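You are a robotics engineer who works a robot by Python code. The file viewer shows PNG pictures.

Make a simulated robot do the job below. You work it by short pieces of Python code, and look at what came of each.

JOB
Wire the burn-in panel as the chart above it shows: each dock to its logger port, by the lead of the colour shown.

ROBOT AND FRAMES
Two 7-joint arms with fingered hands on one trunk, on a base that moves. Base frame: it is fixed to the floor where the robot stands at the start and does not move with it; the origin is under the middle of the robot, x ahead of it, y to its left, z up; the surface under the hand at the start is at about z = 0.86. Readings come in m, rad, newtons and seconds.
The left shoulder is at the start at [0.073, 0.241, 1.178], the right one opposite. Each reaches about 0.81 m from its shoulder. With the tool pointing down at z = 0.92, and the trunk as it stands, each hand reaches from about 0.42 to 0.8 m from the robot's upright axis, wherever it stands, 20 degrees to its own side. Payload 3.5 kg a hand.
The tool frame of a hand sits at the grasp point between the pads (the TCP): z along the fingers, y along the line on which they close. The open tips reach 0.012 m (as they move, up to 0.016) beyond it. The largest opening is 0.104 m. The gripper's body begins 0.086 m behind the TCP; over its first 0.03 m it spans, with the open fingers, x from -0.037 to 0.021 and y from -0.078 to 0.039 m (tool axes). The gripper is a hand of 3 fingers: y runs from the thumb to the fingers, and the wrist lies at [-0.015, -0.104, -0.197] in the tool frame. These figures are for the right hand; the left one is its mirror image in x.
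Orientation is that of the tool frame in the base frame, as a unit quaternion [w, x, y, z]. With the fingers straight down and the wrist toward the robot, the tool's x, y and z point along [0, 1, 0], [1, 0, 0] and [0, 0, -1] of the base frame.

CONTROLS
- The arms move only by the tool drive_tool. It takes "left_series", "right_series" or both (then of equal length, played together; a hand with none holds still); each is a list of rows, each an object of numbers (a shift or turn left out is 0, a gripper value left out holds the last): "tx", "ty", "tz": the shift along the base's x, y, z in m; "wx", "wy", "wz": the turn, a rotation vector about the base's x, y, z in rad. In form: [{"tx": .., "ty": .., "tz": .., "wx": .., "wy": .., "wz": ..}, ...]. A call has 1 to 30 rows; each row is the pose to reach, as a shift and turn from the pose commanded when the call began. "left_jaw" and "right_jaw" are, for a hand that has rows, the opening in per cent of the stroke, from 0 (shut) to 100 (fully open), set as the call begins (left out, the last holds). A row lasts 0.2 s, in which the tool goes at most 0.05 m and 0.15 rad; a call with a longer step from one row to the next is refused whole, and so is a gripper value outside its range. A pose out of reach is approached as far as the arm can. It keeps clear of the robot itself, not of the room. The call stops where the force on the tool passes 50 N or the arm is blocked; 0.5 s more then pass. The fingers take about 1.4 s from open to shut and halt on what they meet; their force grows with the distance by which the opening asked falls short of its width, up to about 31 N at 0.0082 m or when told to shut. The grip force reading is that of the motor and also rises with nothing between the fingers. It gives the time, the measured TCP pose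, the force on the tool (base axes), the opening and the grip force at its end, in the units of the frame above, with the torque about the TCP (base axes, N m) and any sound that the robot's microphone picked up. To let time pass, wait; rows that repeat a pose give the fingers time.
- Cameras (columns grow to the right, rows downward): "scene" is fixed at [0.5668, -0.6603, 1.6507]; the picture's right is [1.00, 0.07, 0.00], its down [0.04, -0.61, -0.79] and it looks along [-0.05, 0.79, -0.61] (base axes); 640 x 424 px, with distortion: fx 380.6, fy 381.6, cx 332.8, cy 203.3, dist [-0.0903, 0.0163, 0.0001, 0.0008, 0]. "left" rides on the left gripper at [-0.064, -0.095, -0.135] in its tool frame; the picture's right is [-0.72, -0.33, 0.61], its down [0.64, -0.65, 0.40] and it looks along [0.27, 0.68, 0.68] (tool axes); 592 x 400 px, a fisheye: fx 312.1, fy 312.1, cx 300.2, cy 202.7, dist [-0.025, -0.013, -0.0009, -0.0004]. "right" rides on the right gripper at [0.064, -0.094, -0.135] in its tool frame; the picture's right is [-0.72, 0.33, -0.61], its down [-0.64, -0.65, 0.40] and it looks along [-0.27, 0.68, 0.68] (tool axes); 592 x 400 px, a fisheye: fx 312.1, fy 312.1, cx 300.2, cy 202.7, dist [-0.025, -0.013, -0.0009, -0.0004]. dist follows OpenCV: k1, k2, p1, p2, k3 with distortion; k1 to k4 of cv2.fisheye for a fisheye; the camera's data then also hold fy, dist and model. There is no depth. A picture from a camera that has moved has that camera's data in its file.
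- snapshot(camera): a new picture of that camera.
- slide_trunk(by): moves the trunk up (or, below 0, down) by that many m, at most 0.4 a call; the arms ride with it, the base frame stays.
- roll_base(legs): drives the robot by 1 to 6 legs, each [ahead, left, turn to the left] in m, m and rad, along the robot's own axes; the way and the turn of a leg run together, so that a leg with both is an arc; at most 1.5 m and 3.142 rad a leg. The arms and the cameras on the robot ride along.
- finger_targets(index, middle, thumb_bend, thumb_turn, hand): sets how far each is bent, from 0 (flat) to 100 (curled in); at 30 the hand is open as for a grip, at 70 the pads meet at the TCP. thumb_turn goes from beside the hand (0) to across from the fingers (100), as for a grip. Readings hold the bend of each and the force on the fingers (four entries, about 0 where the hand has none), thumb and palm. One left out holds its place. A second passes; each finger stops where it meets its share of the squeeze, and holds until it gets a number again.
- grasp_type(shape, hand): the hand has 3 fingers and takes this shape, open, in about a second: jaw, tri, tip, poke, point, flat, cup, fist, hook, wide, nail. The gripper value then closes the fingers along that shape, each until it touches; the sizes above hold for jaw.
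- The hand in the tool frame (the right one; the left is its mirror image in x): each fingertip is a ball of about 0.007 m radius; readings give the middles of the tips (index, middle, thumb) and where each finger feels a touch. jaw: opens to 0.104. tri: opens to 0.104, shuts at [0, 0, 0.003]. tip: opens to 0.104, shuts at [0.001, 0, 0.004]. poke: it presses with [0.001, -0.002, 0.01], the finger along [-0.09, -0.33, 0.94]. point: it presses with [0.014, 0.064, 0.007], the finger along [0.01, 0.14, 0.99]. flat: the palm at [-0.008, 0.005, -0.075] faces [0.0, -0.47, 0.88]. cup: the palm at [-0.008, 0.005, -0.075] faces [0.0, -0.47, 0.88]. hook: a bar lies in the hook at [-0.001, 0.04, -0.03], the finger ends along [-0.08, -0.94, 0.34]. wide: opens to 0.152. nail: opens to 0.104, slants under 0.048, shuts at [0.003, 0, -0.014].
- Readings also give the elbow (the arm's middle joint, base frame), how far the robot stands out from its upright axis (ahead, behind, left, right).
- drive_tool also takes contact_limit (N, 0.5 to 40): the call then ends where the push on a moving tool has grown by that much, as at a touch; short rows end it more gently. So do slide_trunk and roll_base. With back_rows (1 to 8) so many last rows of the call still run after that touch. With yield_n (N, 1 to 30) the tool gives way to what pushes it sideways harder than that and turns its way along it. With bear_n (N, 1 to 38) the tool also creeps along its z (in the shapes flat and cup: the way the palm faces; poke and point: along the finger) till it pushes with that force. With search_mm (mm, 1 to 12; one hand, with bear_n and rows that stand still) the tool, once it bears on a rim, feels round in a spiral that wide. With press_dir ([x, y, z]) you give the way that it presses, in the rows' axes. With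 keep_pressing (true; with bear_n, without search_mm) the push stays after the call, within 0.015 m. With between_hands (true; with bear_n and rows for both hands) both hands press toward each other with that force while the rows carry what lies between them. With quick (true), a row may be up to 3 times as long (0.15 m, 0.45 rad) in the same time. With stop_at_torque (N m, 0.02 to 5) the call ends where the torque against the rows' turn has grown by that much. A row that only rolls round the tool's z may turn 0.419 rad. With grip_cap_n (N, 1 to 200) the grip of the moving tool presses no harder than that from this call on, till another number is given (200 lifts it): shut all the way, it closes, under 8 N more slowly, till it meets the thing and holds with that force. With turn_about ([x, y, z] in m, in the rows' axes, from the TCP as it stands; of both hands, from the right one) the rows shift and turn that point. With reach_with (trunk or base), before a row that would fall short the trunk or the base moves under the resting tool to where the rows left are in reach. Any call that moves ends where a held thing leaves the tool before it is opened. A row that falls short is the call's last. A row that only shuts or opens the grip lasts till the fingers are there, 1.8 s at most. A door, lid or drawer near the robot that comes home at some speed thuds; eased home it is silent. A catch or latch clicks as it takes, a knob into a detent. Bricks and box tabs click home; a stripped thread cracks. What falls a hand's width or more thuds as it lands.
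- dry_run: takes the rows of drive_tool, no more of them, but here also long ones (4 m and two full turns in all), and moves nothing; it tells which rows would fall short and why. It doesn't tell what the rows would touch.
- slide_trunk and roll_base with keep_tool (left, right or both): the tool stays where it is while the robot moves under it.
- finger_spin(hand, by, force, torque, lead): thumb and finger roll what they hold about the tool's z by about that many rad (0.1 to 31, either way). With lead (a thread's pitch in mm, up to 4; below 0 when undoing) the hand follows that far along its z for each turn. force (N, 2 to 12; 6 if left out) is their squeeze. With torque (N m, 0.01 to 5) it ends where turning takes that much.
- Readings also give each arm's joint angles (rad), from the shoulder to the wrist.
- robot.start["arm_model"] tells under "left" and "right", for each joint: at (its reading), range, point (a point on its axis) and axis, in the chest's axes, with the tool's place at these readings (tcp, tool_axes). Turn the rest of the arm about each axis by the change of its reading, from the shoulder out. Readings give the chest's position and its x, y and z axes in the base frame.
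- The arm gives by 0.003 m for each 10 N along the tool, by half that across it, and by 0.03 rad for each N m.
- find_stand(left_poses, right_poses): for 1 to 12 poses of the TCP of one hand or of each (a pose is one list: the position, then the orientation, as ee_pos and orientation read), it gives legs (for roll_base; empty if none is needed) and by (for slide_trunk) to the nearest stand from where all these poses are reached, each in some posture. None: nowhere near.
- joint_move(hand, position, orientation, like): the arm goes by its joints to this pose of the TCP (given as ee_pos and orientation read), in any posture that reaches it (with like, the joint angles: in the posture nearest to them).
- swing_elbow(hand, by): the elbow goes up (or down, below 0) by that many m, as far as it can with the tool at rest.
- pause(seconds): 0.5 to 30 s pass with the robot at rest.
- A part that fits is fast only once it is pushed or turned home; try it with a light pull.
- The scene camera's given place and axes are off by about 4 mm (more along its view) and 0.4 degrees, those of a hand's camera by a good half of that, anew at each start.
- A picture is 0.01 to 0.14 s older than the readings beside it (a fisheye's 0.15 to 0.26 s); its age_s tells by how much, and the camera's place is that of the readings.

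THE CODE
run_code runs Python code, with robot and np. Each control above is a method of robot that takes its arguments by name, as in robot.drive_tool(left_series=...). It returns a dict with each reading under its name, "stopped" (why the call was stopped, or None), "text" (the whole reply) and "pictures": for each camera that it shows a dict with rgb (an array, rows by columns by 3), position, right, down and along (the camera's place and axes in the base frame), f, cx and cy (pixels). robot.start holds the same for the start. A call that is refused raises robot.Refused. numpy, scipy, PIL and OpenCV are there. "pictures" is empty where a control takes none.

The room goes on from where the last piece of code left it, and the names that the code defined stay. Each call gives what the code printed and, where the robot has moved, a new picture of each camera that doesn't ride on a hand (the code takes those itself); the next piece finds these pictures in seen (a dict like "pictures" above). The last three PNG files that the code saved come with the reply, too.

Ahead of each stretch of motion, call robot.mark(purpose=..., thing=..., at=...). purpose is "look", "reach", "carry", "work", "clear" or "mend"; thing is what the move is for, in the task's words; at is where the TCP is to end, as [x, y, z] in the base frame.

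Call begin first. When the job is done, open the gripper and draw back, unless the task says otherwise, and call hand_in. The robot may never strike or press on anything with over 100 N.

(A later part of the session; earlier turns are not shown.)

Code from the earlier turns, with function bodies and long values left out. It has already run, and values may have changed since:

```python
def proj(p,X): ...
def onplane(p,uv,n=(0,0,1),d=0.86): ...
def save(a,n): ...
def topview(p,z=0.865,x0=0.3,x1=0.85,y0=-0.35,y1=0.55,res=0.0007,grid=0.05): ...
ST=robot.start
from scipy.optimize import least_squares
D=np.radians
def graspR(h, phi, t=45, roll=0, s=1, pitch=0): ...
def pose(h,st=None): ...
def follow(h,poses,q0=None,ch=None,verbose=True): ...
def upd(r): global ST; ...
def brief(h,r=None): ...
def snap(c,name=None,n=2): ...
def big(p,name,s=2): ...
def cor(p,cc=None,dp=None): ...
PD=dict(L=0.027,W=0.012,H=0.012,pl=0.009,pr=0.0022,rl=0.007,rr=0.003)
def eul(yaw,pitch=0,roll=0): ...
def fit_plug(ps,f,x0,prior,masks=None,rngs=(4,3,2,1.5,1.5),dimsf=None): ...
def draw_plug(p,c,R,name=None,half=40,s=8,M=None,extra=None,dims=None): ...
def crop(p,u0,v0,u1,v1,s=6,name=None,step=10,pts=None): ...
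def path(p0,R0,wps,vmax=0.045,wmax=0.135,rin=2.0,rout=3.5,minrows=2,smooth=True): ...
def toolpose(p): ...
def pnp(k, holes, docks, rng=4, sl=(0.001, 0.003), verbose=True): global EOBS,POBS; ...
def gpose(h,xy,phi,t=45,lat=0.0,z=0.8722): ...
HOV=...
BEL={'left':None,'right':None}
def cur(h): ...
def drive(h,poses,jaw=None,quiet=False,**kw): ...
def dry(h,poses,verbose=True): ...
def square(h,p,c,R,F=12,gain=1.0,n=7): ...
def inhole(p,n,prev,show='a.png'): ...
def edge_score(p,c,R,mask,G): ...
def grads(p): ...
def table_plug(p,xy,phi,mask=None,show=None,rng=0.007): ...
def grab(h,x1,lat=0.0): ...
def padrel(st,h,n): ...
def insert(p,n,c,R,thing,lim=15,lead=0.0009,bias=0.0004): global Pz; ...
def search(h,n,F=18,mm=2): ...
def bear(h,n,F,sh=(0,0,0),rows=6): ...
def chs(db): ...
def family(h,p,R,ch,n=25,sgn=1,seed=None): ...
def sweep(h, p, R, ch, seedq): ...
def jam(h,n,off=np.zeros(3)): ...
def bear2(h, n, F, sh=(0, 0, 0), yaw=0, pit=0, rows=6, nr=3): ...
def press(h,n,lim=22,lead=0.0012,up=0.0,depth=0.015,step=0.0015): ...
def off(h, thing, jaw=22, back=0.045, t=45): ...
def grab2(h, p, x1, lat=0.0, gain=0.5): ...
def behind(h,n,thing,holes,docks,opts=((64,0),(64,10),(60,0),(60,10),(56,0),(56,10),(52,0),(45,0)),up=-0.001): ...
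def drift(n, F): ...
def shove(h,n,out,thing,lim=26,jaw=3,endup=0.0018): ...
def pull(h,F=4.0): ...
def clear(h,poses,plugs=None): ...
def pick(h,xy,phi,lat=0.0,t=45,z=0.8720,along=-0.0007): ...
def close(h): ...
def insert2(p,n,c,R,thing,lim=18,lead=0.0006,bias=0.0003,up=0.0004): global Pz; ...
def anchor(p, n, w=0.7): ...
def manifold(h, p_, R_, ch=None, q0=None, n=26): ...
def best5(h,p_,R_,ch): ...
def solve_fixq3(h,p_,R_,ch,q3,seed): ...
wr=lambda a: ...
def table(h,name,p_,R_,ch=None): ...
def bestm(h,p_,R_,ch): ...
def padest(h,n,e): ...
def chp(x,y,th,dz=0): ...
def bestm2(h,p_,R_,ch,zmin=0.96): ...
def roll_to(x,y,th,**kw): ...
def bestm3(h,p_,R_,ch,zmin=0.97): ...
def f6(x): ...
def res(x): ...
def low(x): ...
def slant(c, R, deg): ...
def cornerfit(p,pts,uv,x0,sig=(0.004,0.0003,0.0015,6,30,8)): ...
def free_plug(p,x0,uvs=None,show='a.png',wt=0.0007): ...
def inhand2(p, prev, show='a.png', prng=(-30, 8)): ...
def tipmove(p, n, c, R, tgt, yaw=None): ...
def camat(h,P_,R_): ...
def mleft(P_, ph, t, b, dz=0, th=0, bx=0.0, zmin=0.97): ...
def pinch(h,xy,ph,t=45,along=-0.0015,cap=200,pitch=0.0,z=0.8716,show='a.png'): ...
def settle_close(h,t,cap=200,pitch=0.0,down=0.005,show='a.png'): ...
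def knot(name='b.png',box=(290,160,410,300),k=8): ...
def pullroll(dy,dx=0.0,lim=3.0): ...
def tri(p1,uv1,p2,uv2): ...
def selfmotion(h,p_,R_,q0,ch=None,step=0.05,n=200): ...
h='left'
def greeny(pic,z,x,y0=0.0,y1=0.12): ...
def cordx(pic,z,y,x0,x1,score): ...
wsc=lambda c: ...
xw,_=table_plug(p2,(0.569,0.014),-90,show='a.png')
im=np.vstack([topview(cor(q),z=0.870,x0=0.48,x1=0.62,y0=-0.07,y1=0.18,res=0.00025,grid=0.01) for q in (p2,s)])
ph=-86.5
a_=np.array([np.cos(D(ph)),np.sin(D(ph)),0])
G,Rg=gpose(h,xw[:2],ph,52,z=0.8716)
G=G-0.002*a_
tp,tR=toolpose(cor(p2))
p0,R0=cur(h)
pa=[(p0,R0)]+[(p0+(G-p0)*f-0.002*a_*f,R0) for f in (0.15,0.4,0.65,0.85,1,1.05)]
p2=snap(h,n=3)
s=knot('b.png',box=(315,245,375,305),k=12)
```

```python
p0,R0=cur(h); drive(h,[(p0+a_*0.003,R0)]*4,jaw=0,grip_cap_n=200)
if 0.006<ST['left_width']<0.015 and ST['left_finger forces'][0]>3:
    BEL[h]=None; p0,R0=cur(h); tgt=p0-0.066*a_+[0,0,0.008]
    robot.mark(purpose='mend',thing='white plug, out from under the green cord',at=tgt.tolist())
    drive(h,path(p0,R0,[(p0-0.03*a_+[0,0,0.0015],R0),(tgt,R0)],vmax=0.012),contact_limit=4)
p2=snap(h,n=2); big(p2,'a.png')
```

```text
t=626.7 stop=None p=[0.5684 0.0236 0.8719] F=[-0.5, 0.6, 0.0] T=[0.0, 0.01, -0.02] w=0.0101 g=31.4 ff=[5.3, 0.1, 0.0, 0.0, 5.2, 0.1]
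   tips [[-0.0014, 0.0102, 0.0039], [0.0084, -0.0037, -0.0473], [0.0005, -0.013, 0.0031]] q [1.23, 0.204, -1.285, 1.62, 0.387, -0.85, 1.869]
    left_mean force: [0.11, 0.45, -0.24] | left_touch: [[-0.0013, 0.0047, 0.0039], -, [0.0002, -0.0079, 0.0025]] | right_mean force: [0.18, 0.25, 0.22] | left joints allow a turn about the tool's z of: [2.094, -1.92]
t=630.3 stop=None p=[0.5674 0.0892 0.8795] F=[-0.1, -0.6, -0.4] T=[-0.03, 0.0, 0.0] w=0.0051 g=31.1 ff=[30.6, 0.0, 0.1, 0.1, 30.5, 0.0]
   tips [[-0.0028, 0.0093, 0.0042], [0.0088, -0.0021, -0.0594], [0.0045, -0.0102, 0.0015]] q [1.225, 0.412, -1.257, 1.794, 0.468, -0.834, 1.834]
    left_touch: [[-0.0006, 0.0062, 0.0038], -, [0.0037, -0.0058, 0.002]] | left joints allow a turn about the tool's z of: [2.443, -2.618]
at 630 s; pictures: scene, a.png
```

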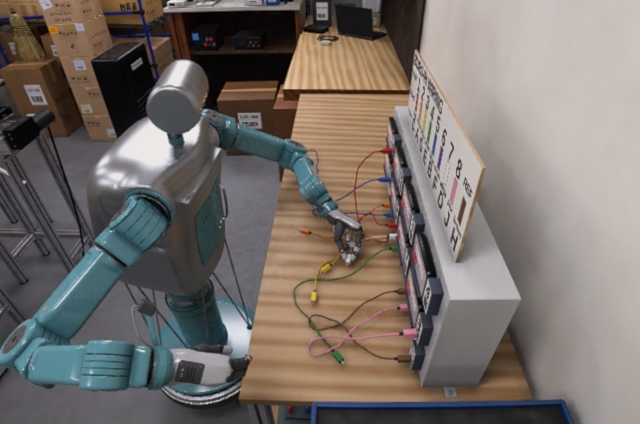

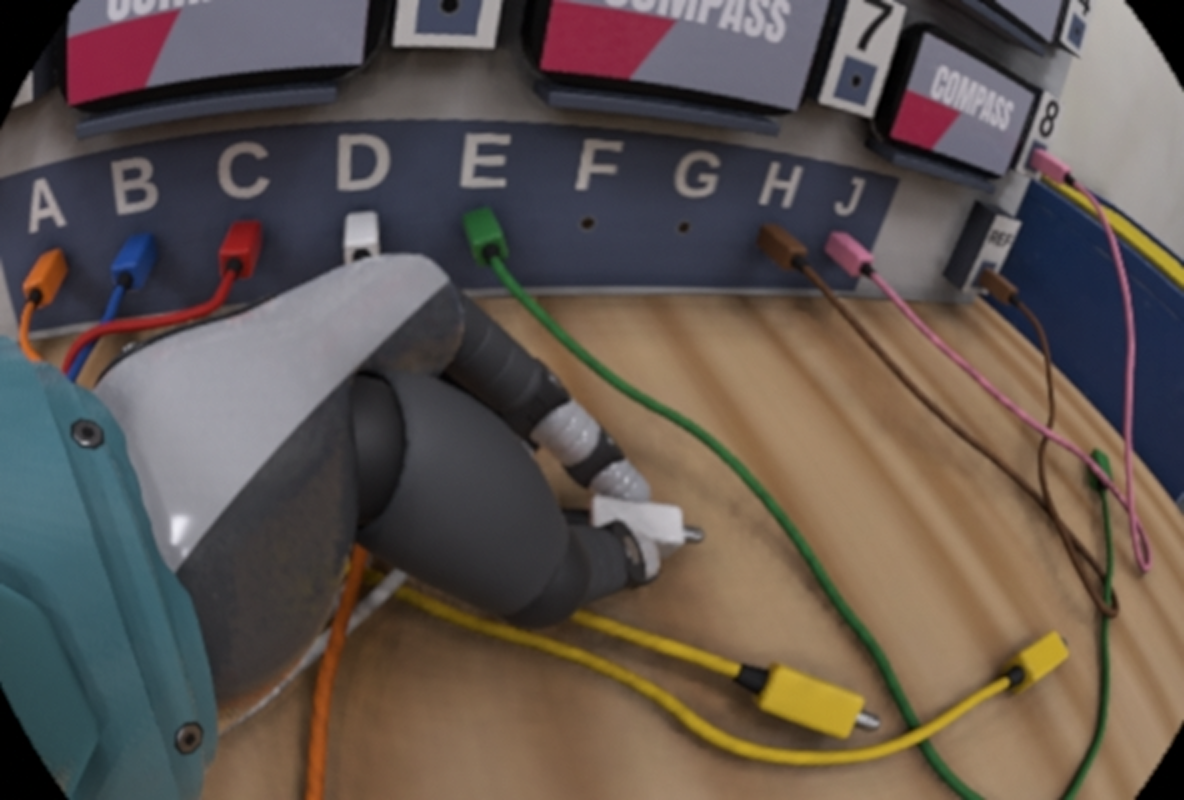

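```python
p0,R0=cur(h); Rl=graspR(h,-97,50); L_=np.array([0.440,0.075,0.8725])
pa=path(p0,R0,[(np.array([0.555,0.098,0.897]),R0),(np.array([0.49,0.092,0.899]),graspR(h,-95,50)),(L_+[0.003,0.002,0.012],Rl),(L_,Rl)],vmax=0.02,wmax=0.1,rin=1.5,rout=3); print(len(pa)); follow(h,pa)
robot.mark(purpose='mend',thing='white plug, laid clear of the yellow strands',at=L_.tolist()); drive(h,pa,grip_cap_n=12)
p2=snap(h,n=1); big(p2,'a.png')
```

```text
11
  max err 0.0000 min margin 0.35 end q [ 0.83  0.36 -1.02  2.15  0.41 -1.1   1.52] elbow [0.277 0.491 0.875]
t=632.7 stop=None p=[0.4424 0.0754 0.8719] F=[-0.3, 0.8, 1.0] T=[0.03, 0.02, -0.02] w=0.005 g=11.5 ff=[12.6, 0.1, 0.0, 0.1, 13.3, 0.0]
   tips [[-0.001, 0.0101, 0.0051], [0.0088, -0.0021, -0.0594], [0.0, -0.0116, 0.0028]] q [1.15, 0.478, -1.342, 2.149, 0.38, -0.974, 1.876]
    left_touch: [[-0.0005, 0.0062, 0.0039], -, [-0.0005, -0.0074, 0.003]] | left joints allow a turn about the tool's z of: [6.109, -1.92]
at 633 s; pictures: scene, a.png
```

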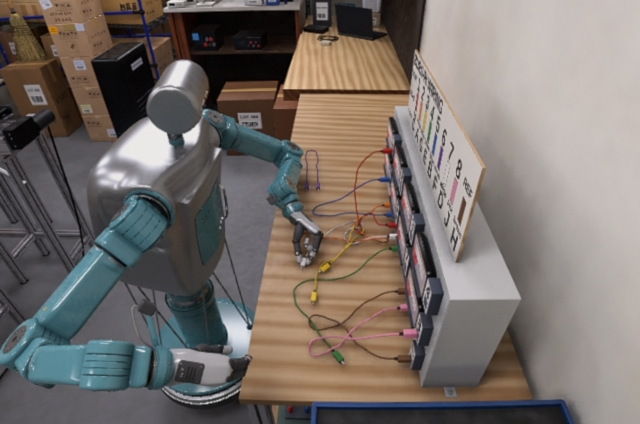

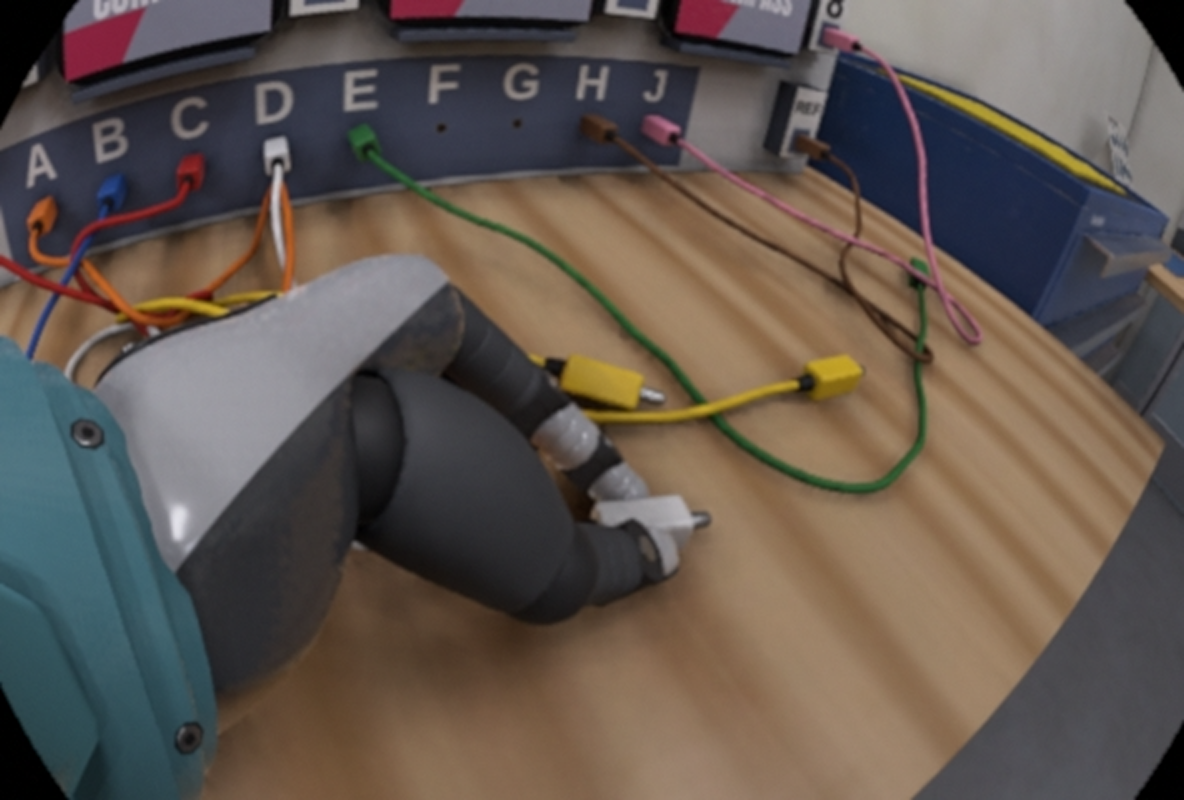

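```python
BEL[h]=None; p0,R0=cur(h); G,Rg=gpose(h,(0.512,0.055),-130,42); Hv=G-0.05*Rg[:,2]
pa=[(p0,R0),(p0+[0,0,0.001],R0)]+path(p0+[0,0,0.001],R0,[(p0+[0.003,0.008,0.03],R0),(Hv,Rg)],vmax=0.025,wmax=0.13); print(len(pa)); r=dry(h,pa+[(G,Rg)])
robot.mark(purpose='reach',thing='yellow lead, short end',at=G.tolist()); drive(h,pa,jaw=22,grip_cap_n=200); p=snap(h,n=3); big(p,'a.png')
```

```text
12
every row is in reach
t=636.2 stop=None p=[0.5345 0.0787 0.9103] F=[0.1, 0.1, 0.2] T=[0.03, 0.0, 0.01] w=0.0206 g=0.2 ff=[0.0, 0.0, 0.1, 0.0, 0.1, 0.0]
   tips [[0.0007, 0.019, 0.0047], [0.0095, -0.0042, -0.0465], [-0.0004, -0.0203, 0.0032]] q [1.531, 0.344, -1.37, 1.414, 1.759, -0.791, 0.422]
    left joints allow a turn about the tool's z of: [1.047, -1.92]
at 636 s; pictures: scene, a.png
```

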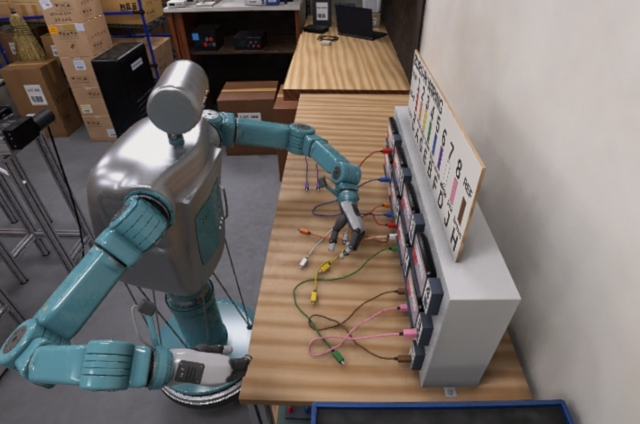

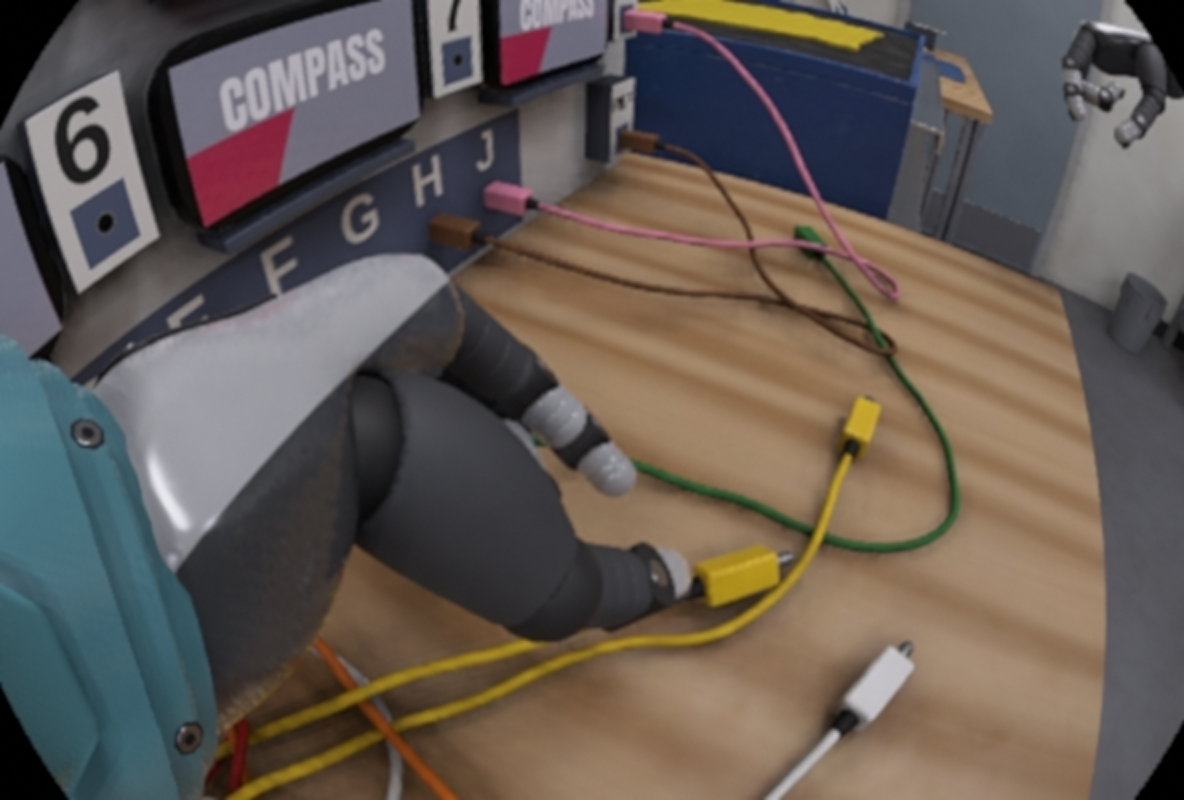

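```python
pnp(p['name'],['6','7'],['6','7'],rng=5,sl=(0.002,0.005))
c0=onplane(cor(p),np.array([368,286.]),d=0.869); print(c0)
xy1,_=table_plug(p,c0[:2],-135,show='a.png')
s=snap('scene',n=4)
im=np.vstack([topview(cor(q),z=0.867,x0=0.42,x1=0.58,y0=-0.07,y1=0.18,res=0.00025,grid=0.01) for q in (p,s)]); save(im,'c.png')
```

```text
pnp L254 holes [('6', [-0.0, 0.3]), ('7', [-0.3, 0.2])] edges 35 rms 0.60 slack [ 1.7  0.9 -1.9 -1.4 -8.5 -6.2]
[0.5013 0.0526 0.869 ]
plug centre [0.5011 0.0528] phi,roll,pitch [-131.8   -2.1   -1.1] score 0.79 rms 1.03 n 32
at 636 s; pictures: a.png, c.png
```

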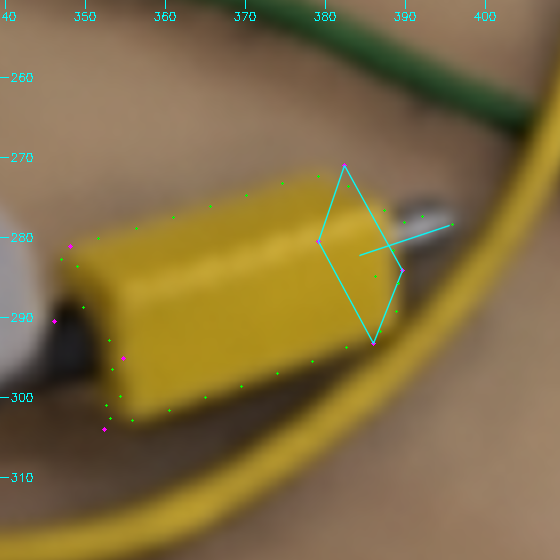

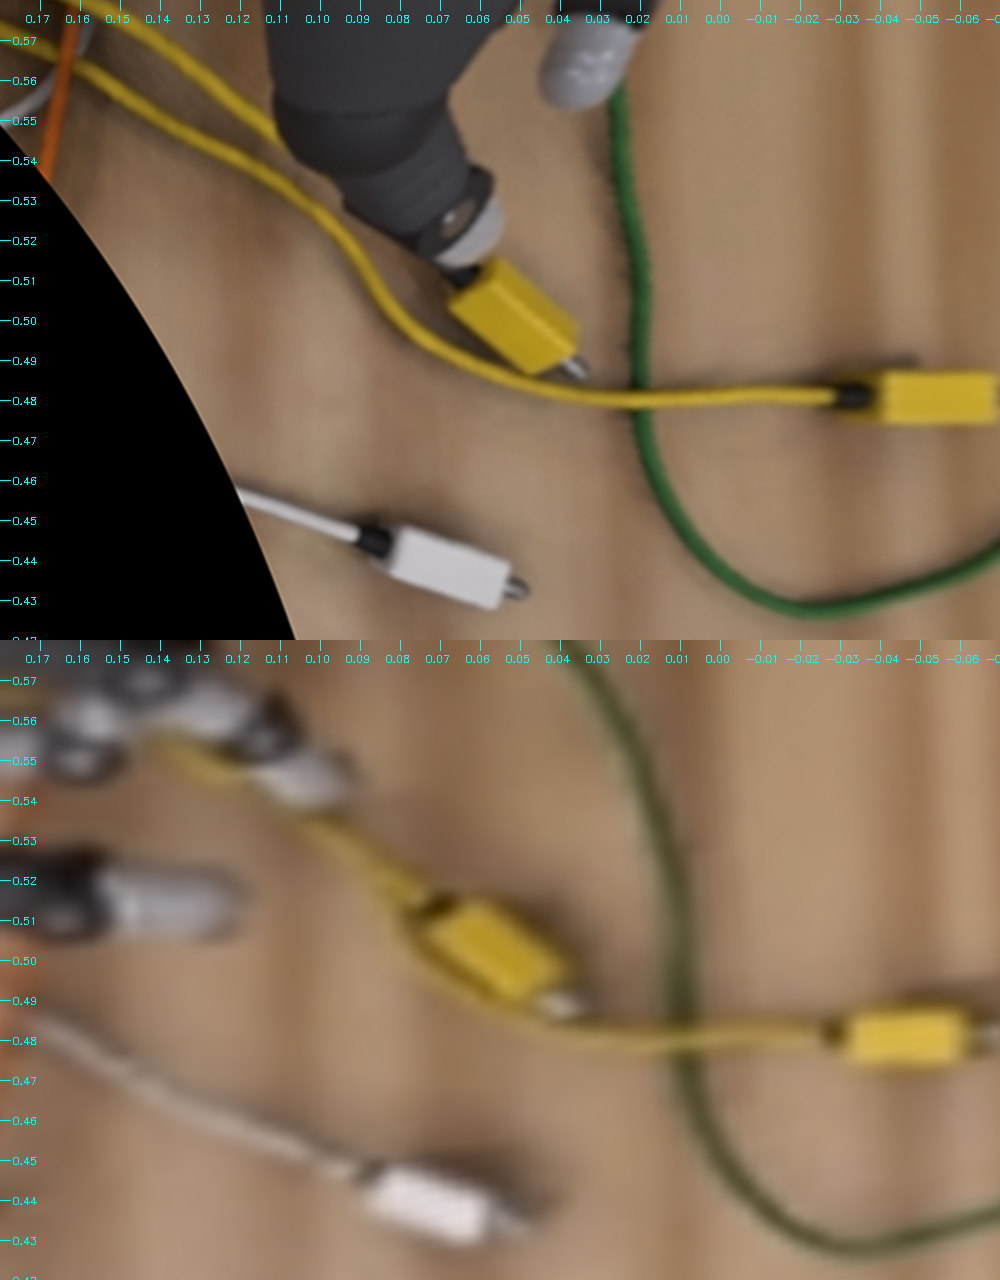

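```python
def table_plug2(p,xy,phi,show='a.png',rng=0.005):
    # like table_plug, with a search over the roll
    pc=cor(p); h=p['cam']; m=HOV.get(h); G_=grads(pc)
    def f(x):
        R=eul(x[2],x[4],x[3]); zc=0.861+0.006*(abs(np.cos(x[3]))+abs(np.sin(x[3])))+abs(np.sin(x[4]))*0.013
        return np.r_[x[:2],zc]+R[:,0]*PD['L']/2,R
    res=[]
    for ro in (-30,-15,0,15,30,45):
        best=(-1,None)
        for dph in(-5,0,5):
            for dx in np.arange(-rng,rng+1e-6,0.001):
                for dy in np.arange(-rng,rng+1e-6,0.001):
                    x=np.r_[xy[0]+dx,xy[1]+dy,D(phi+dph),D(ro),0]; s_=edge_score(pc,*f(x),m,G_)
                    if s_>best[0]: best=(s_,x)
        res.append(best)
    print([(int(round(np.degrees(b[1][3]))),round(float(b[0]),2)) for b in res]); x0=max(res,key=lambda b:b[0])[1]
    x,sd,rms,Ms=fit_plug([pc],f,x0,lambda x:(x-x0)/np.array([.005,.005,.2,0.2,0.03]),masks=[m],rngs=(2.5,2,1.5,1.5))
    print('plug centre',x[:2].round(4),'phi,roll,pitch',np.degrees(x[2:]).round(1),'rms %.2f n %d'%(rms,len(Ms[0])))
    draw_plug(pc,*f(x),show,half=35,s=10,M=Ms[0]); return x
xy1=table_plug2(p,(0.501,0.053),-133)
```

```text
[(-30, 0.8), (-15, 0.79), (0, 0.79), (15, 0.75), (30, 0.81), (45, 0.78)]
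plug centre [0.498  0.0537] phi,roll,pitch [-132.3   27.2   -0. ] rms 1.24 n 30
at 636 s; pictures: a.png
```

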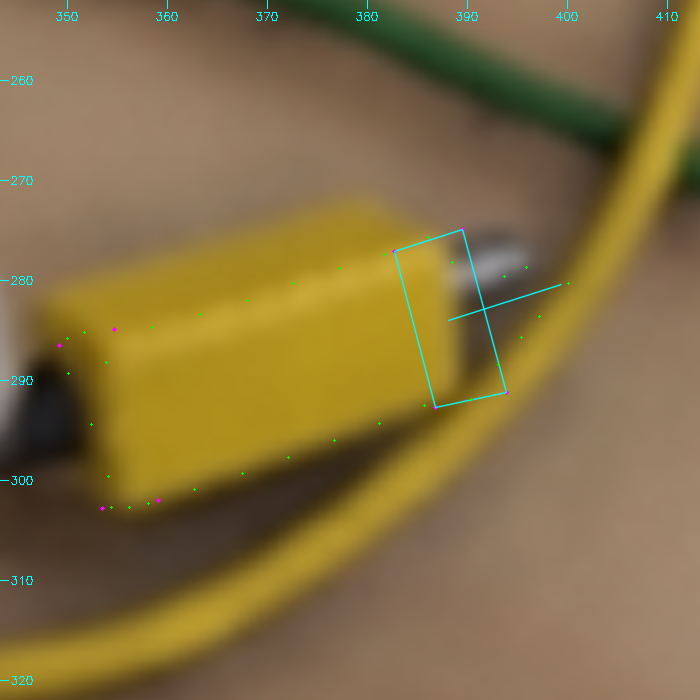

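```python
def tfit(p,x0,uvs,show='a.png'):
    # x0: xy, phi, roll (deg); uvs: list of ((front 0 / rear 1, left +1 / right -1, top +1 / bottom -1),(u,v))
    pc=cor(p)
    def f(x):
        R=eul(x[2],x[4],x[3]); zc=0.861+0.006*(abs(np.cos(x[3]))+abs(np.sin(x[3])))+abs(np.sin(x[4]))*0.013
        return np.r_[x[:2],zc]+R[:,0]*PD['L']/2,R
    Q=np.array([[-k[0]*PD['L'],k[1]*0.0058,k[2]*0.0058] for k,_ in uvs]); U=np.array([u for _,u in uvs],float)
    s_=least_squares(lambda x:np.r_[(proj(pc,f(x)[0]+Q@f(x)[1].T)-U).ravel(),x[4]/0.03],np.r_[x0[:2],D(x0[2]),D(x0[3]),0],x_scale=[.001,.001,.02,.02,.02]); x=s_.x
    print('plug centre',x[:2].round(4),'phi,roll,pitch',np.degrees(x[2:]).round(1),s_.fun.round(1)); draw_plug(pc,*f(x),show,half=35,s=10); return x
xy1=tfit(p,(0.501,0.053,-133,-30),[((1,1,1),(347,281.5)),((1,-1,1),(354.5,286)),((1,-1,-1),(357,303.5)),((0,1,1),(379.5,271.5)),((0,-1,1),(387,276.5)),((0,-1,-1),(389,292))])
```

```text
plug centre [0.5007 0.0536] phi,roll,pitch [-129.6  -38.3    1.5] [-0.3  0.6 -0.4  1.1 -1.1 -0.9  0.3  0.3  1.2 -0.5  0.4 -0.9  0.9]
at 636 s; pictures: a.png
```

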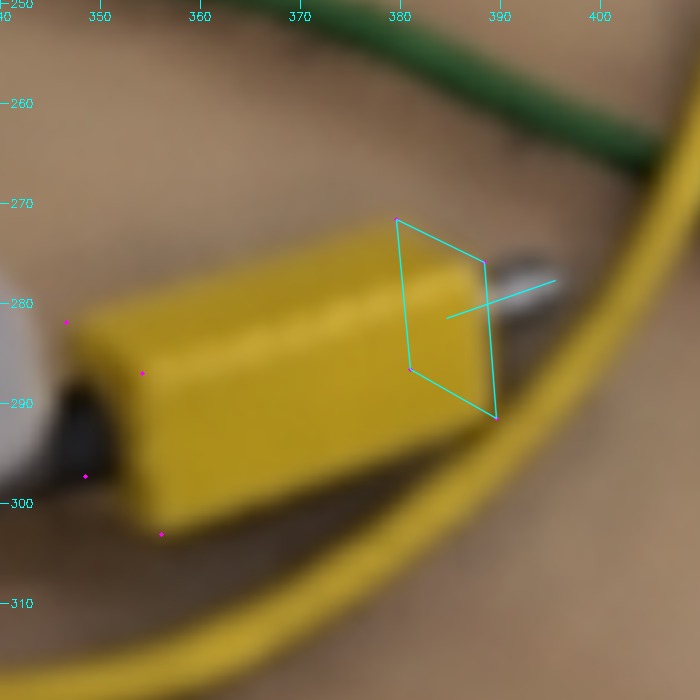

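```python
ph=-130; a_=np.array([np.cos(D(ph)),np.sin(D(ph)),0]); l_=np.array([-a_[1],a_[0],0])
G,Rg=gpose(h,xy1[:2],ph,42,z=0.8716); G=G-0.0015*a_
tp,tR=toolpose(cor(p)); p0,R0=cur(h); print('vision - cmd',((tp-p0)*1e3).round(1),((tp-pose(h)[0])*1e3).round(1)); G[:2]-=0.5*(tp-p0)[:2]
pa=path(p0,R0,[(G-0.004*a_+[0,0,0.016],Rg),(G+[0,0,0.0052],Rg),(G+0.014*l_+[0,0,0.004],Rg),(G+0.013*l_,Rg)],vmax=0.006,wmax=0.05,rin=1,rout=2); print(len(pa))
drive(h,pa,jaw=23,contact_limit=2.5); p2=snap(h,n=2); crop(p2,250,190,390,330,7,'a.png')
```

```text
vision - cmd [-2.7 -1.2  1.6] [-1.7  1.6  0.6]
15
t=640.0 stop=stopped in row 15 (left hand): the force on the tool changed by as much as was asked; the commanded pose now lies on the row's line, as far along as the tool got p=[0.5148 0.0492 0.8743] F=[0.2, 0.0, 1.5] T=[-0.02, 0.02, 0.04] w=0.0218 g=0.2 ff=[0.1, 0.1, 0.1, 0.0, 0.0, 0.1]
   tips [[0.0007, 0.019, 0.0047], [0.0095, -0.0042, -0.0465], [-0.001, -0.0194, 0.0032]] q [1.494, 0.283, -1.449, 1.424, 1.67, -0.684, 0.501]
    left joints allow a turn about the tool's z of: [1.047, -1.92] | stopped in row 15 (left hand): the force on the tool changed by as much as was asked; the commanded pose now lies on the row's line, as far along as the tool got
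at 640 s; pictures: scene, a.png
```

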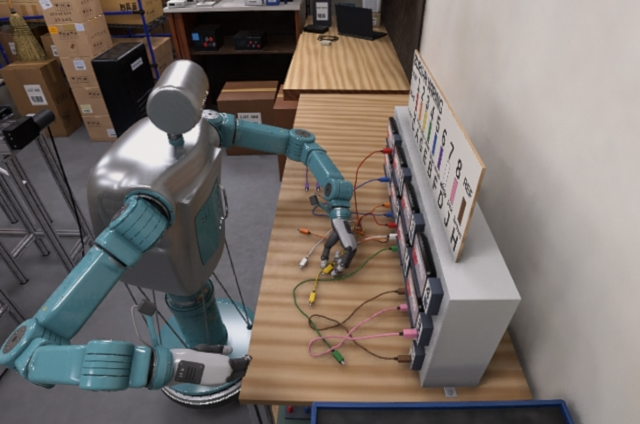

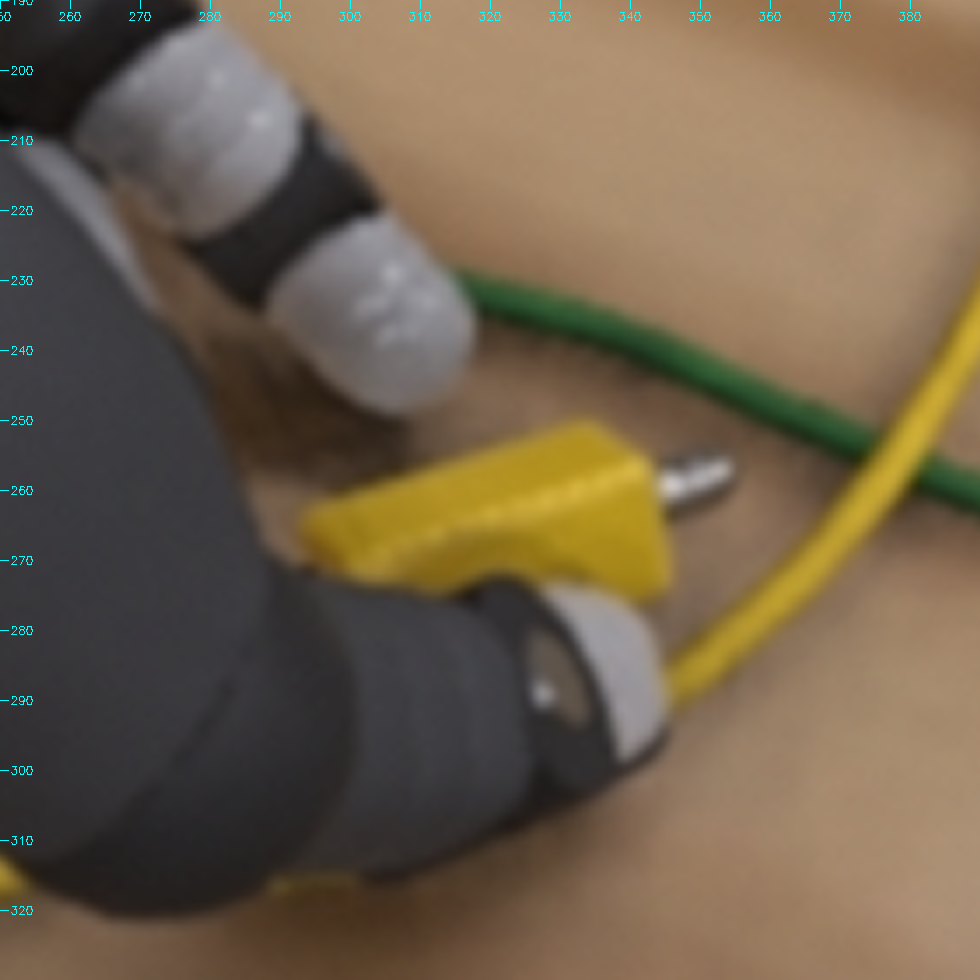

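```python
BEL[h]=None
r=upd(robot.drive_tool(left_series=[dict(tz=-0.0015)]*4,left_jaw=0,grip_cap_n=14)); brief(h); p2=snap(h,n=2); crop(p2,250,190,390,330,7,'a.png')
```

```text
t=641.5 stop=None p=[0.5139 0.0473 0.8745] F=[-0.5, 0.8, 2.5] T=[0.05, 0.03, -0.01] w=0.004 g=14.3 ff=[14.1, 0.0, 0.1, 0.1, 14.2, 0.1]
   tips [[-0.0001, 0.0066, 0.0035], [0.0088, -0.0029, -0.051], [-0.0009, -0.0147, 0.0037]] q [1.492, 0.281, -1.45, 1.426, 1.667, -0.684, 0.504]
    left_mean force: [-0.77, 1.4, 3.28] | left_touch: [[-0.0026, 0.0028, 0.0042], -, [0.0002, -0.01, 0.0039]] | right_mean force: [-0.25, 0.09, 0.15] | left joints allow a turn about the tool's z of: [1.047, -1.92]
at 641 s; pictures: scene, a.png
```

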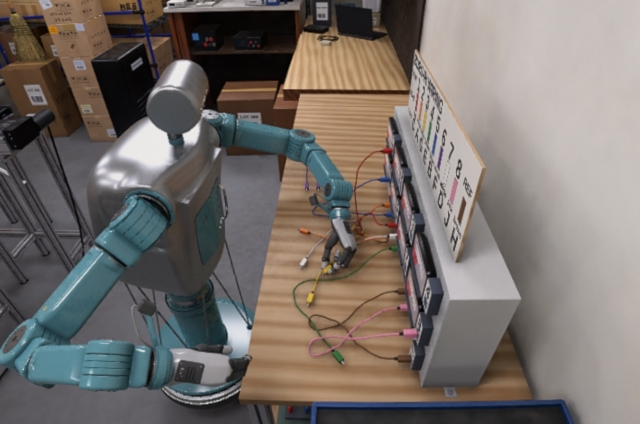

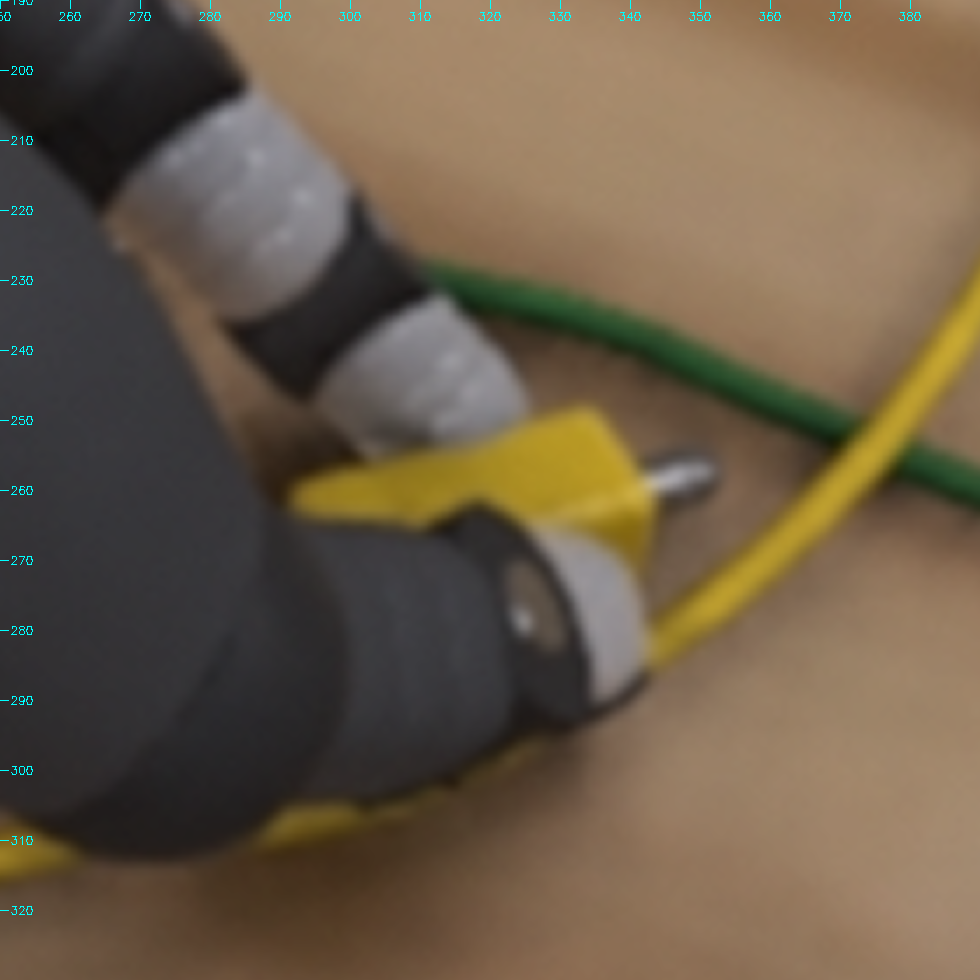

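```python
BEL[h]=None; p0,R0=cur(h); Rl=graspR(h,-82,45); T1=np.array([0.610,0.030,0.905])
pa=path(p0,R0,[(p0+[0.004,0.003,0.016],R0),(np.array([0.56,0.042,0.903]),graspR(h,-107,43)),(T1,Rl)],vmax=0.02,wmax=0.12,rin=1.5,rout=2.5); print(len(pa),clear(h,pa+[(T1+[0.004,-0.08,0],Rl)])); r=dry(h,pa+[(T1+[0.004,-0.08,0],Rl)])
robot.mark(purpose='mend',thing='yellow lead: draw enough length from the tangle to reach port G',at=(T1+[0.004,-0.07,0]).tolist())
drive(h,pa); p2=snap(h,n=2); big(p2,'a.png'); knot('b.png')
```

```text
11 (0.0277, 11, 1, 'H')
every row is in reach
t=644.2 stop=None p=[0.6109 0.0294 0.9031] F=[0.1, 1.2, 0.1] T=[0.01, 0.04, -0.02] w=0.0039 g=14.3 ff=[14.5, 0.0, 0.1, 0.1, 14.6, 0.0]
   tips [[-0.0001, 0.0066, 0.0035], [0.0086, -0.0016, -0.0589], [0.0025, -0.0139, 0.0022]] q [1.52, 0.152, -1.447, 1.489, 0.574, -0.934, 1.953]
    left_touch: [[-0.0007, 0.0038, 0.0034], -, [0.0018, -0.0083, 0.0044]] | left joints allow a turn about the tool's z of: [1.92, -1.396]
at 644 s; pictures: scene, a.png, b.png
```

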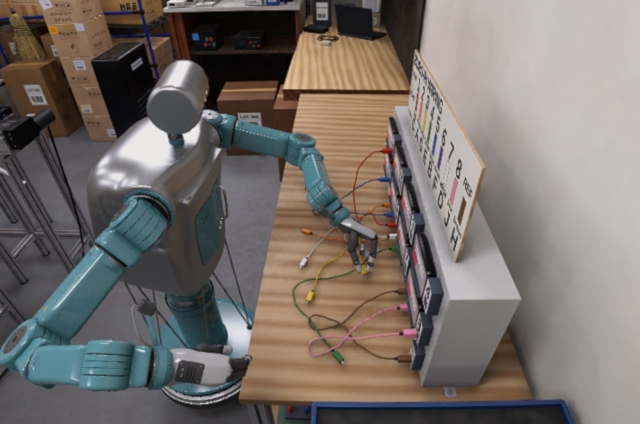

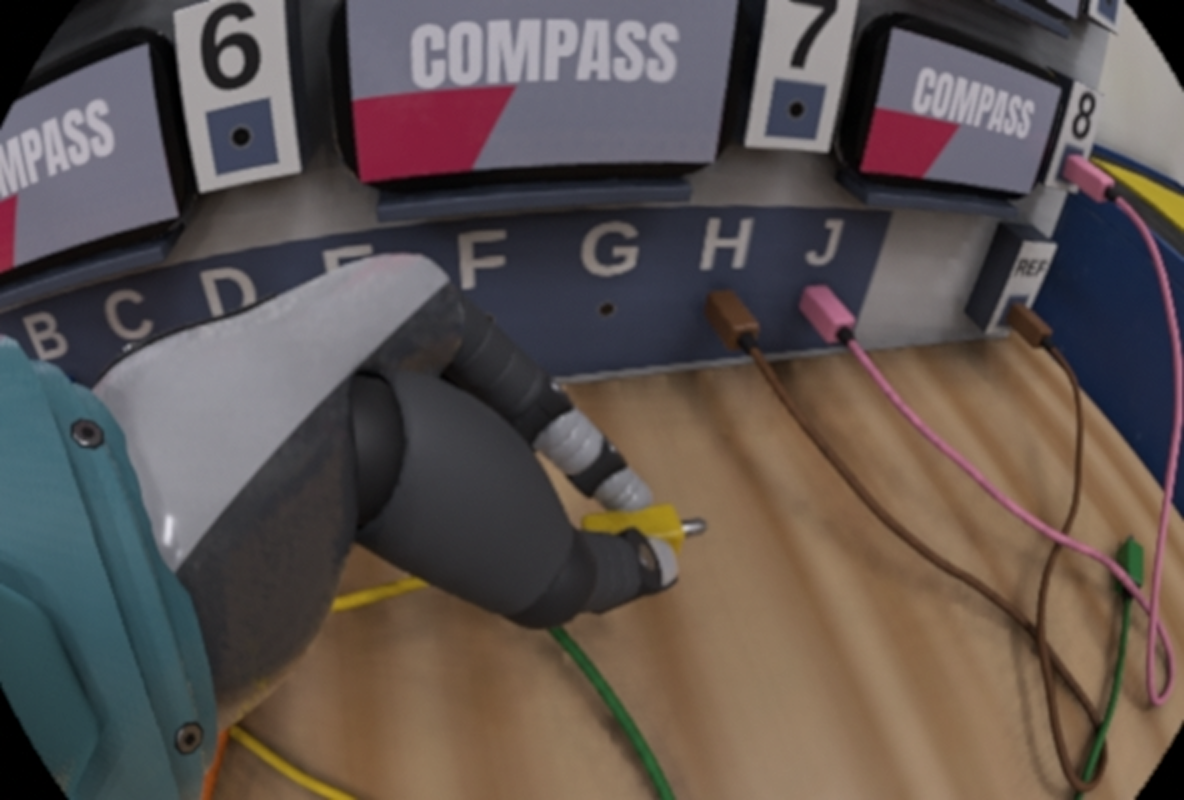

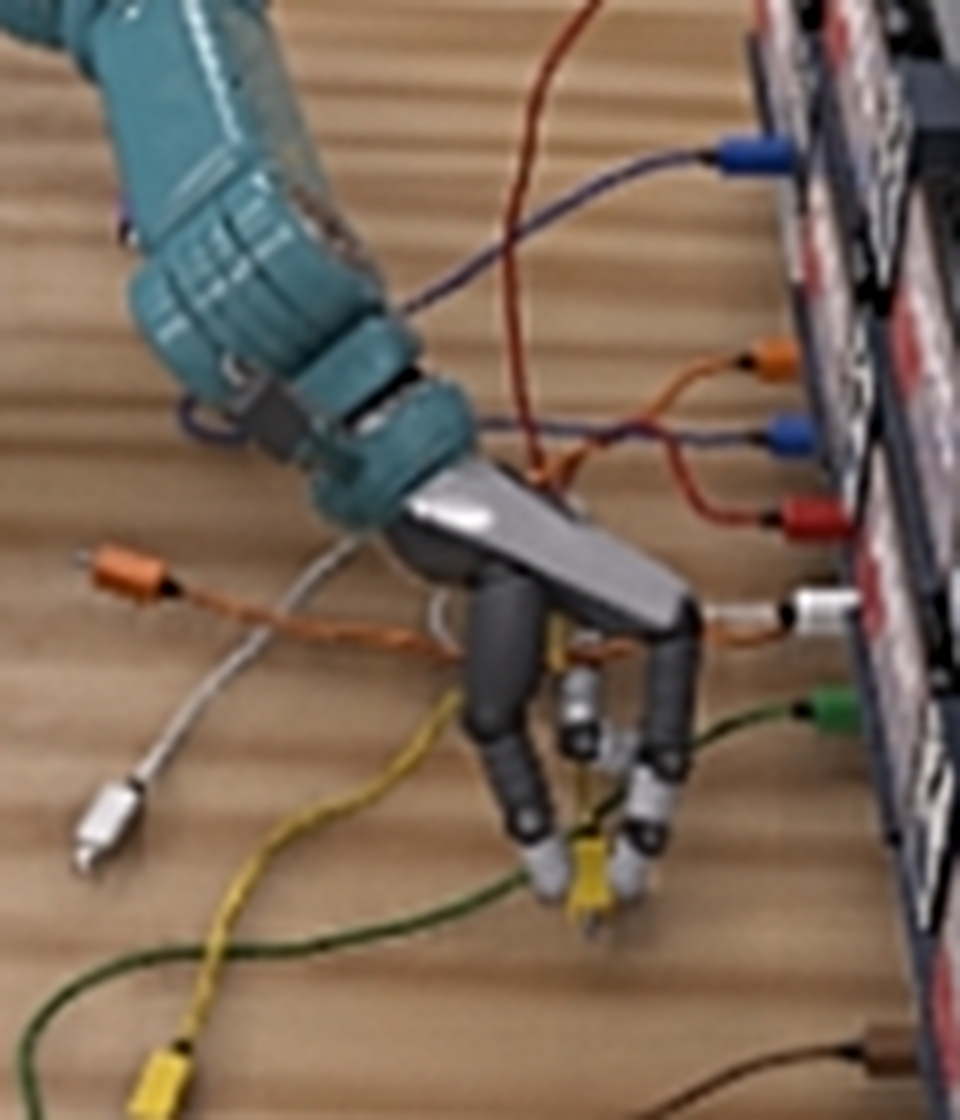

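```python
p0,R0=cur(h)
for ty in (-0.025,-0.048):
    p0,R0=cur(h); tgt=np.array([0.614,ty,0.903]); pa=path(p0,R0,[(tgt,R0)],vmax=0.005,rin=1,rout=1)+[(tgt,R0)]*2
    r=drive(h,pa,contact_limit=4.0)
    if r['stopped']: break
p2=snap(h,n=1); big(p2,'a.png'); knot('b.png');
```

```text
t=647.4 stop=None p=[ 0.6135 -0.0259  0.9017] F=[0.2, 2.0, 0.1] T=[0.0, -0.01, -0.02] w=0.0035 g=14.0 ff=[14.1, 0.0, 0.1, 0.0, 13.9, 0.1]
   tips [[-0.0014, 0.0096, 0.0048], [0.0086, -0.0016, -0.0589], [-0.0019, -0.0127, 0.0031]] q [1.573, -0.033, -1.517, 1.272, 0.595, -0.878, 1.995]
    left_mean force: [0.11, 1.8, -0.26] | left_touch: [[-0.0008, 0.0051, 0.004], -, [-0.001, -0.0082, 0.0044]] | right_mean force: [0.07, 0.13, -0.05] | left joints allow a turn about the tool's z of: [1.745, -0.873]
t=649.5 stop=None p=[ 0.6146 -0.0487  0.9024] F=[-0.4, 3.0, -0.1] T=[0.02, 0.0, 0.02] w=0.0029 g=13.7 ff=[15.7, 0.0, 0.0, 0.0, 15.7, 0.0]
   tips [[-0.0014, 0.0096, 0.0048], [0.0086, -0.0016, -0.0589], [0.0016, -0.0125, 0.0035]] q [1.567, -0.117, -1.508, 1.169, 0.599, -0.866, 1.972]
    left_mean force: [0.33, 2.58, -0.48] | left_touch: [[-0.0013, 0.0051, 0.0041], -, [0.0011, -0.0079, 0.0039]] | right_mean force: [0.62, 0.03, -0.17] | left joints allow a turn about the tool's z of: [1.571, -0.698]
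at 654 s; pictures: scene, a.png, b.png
```

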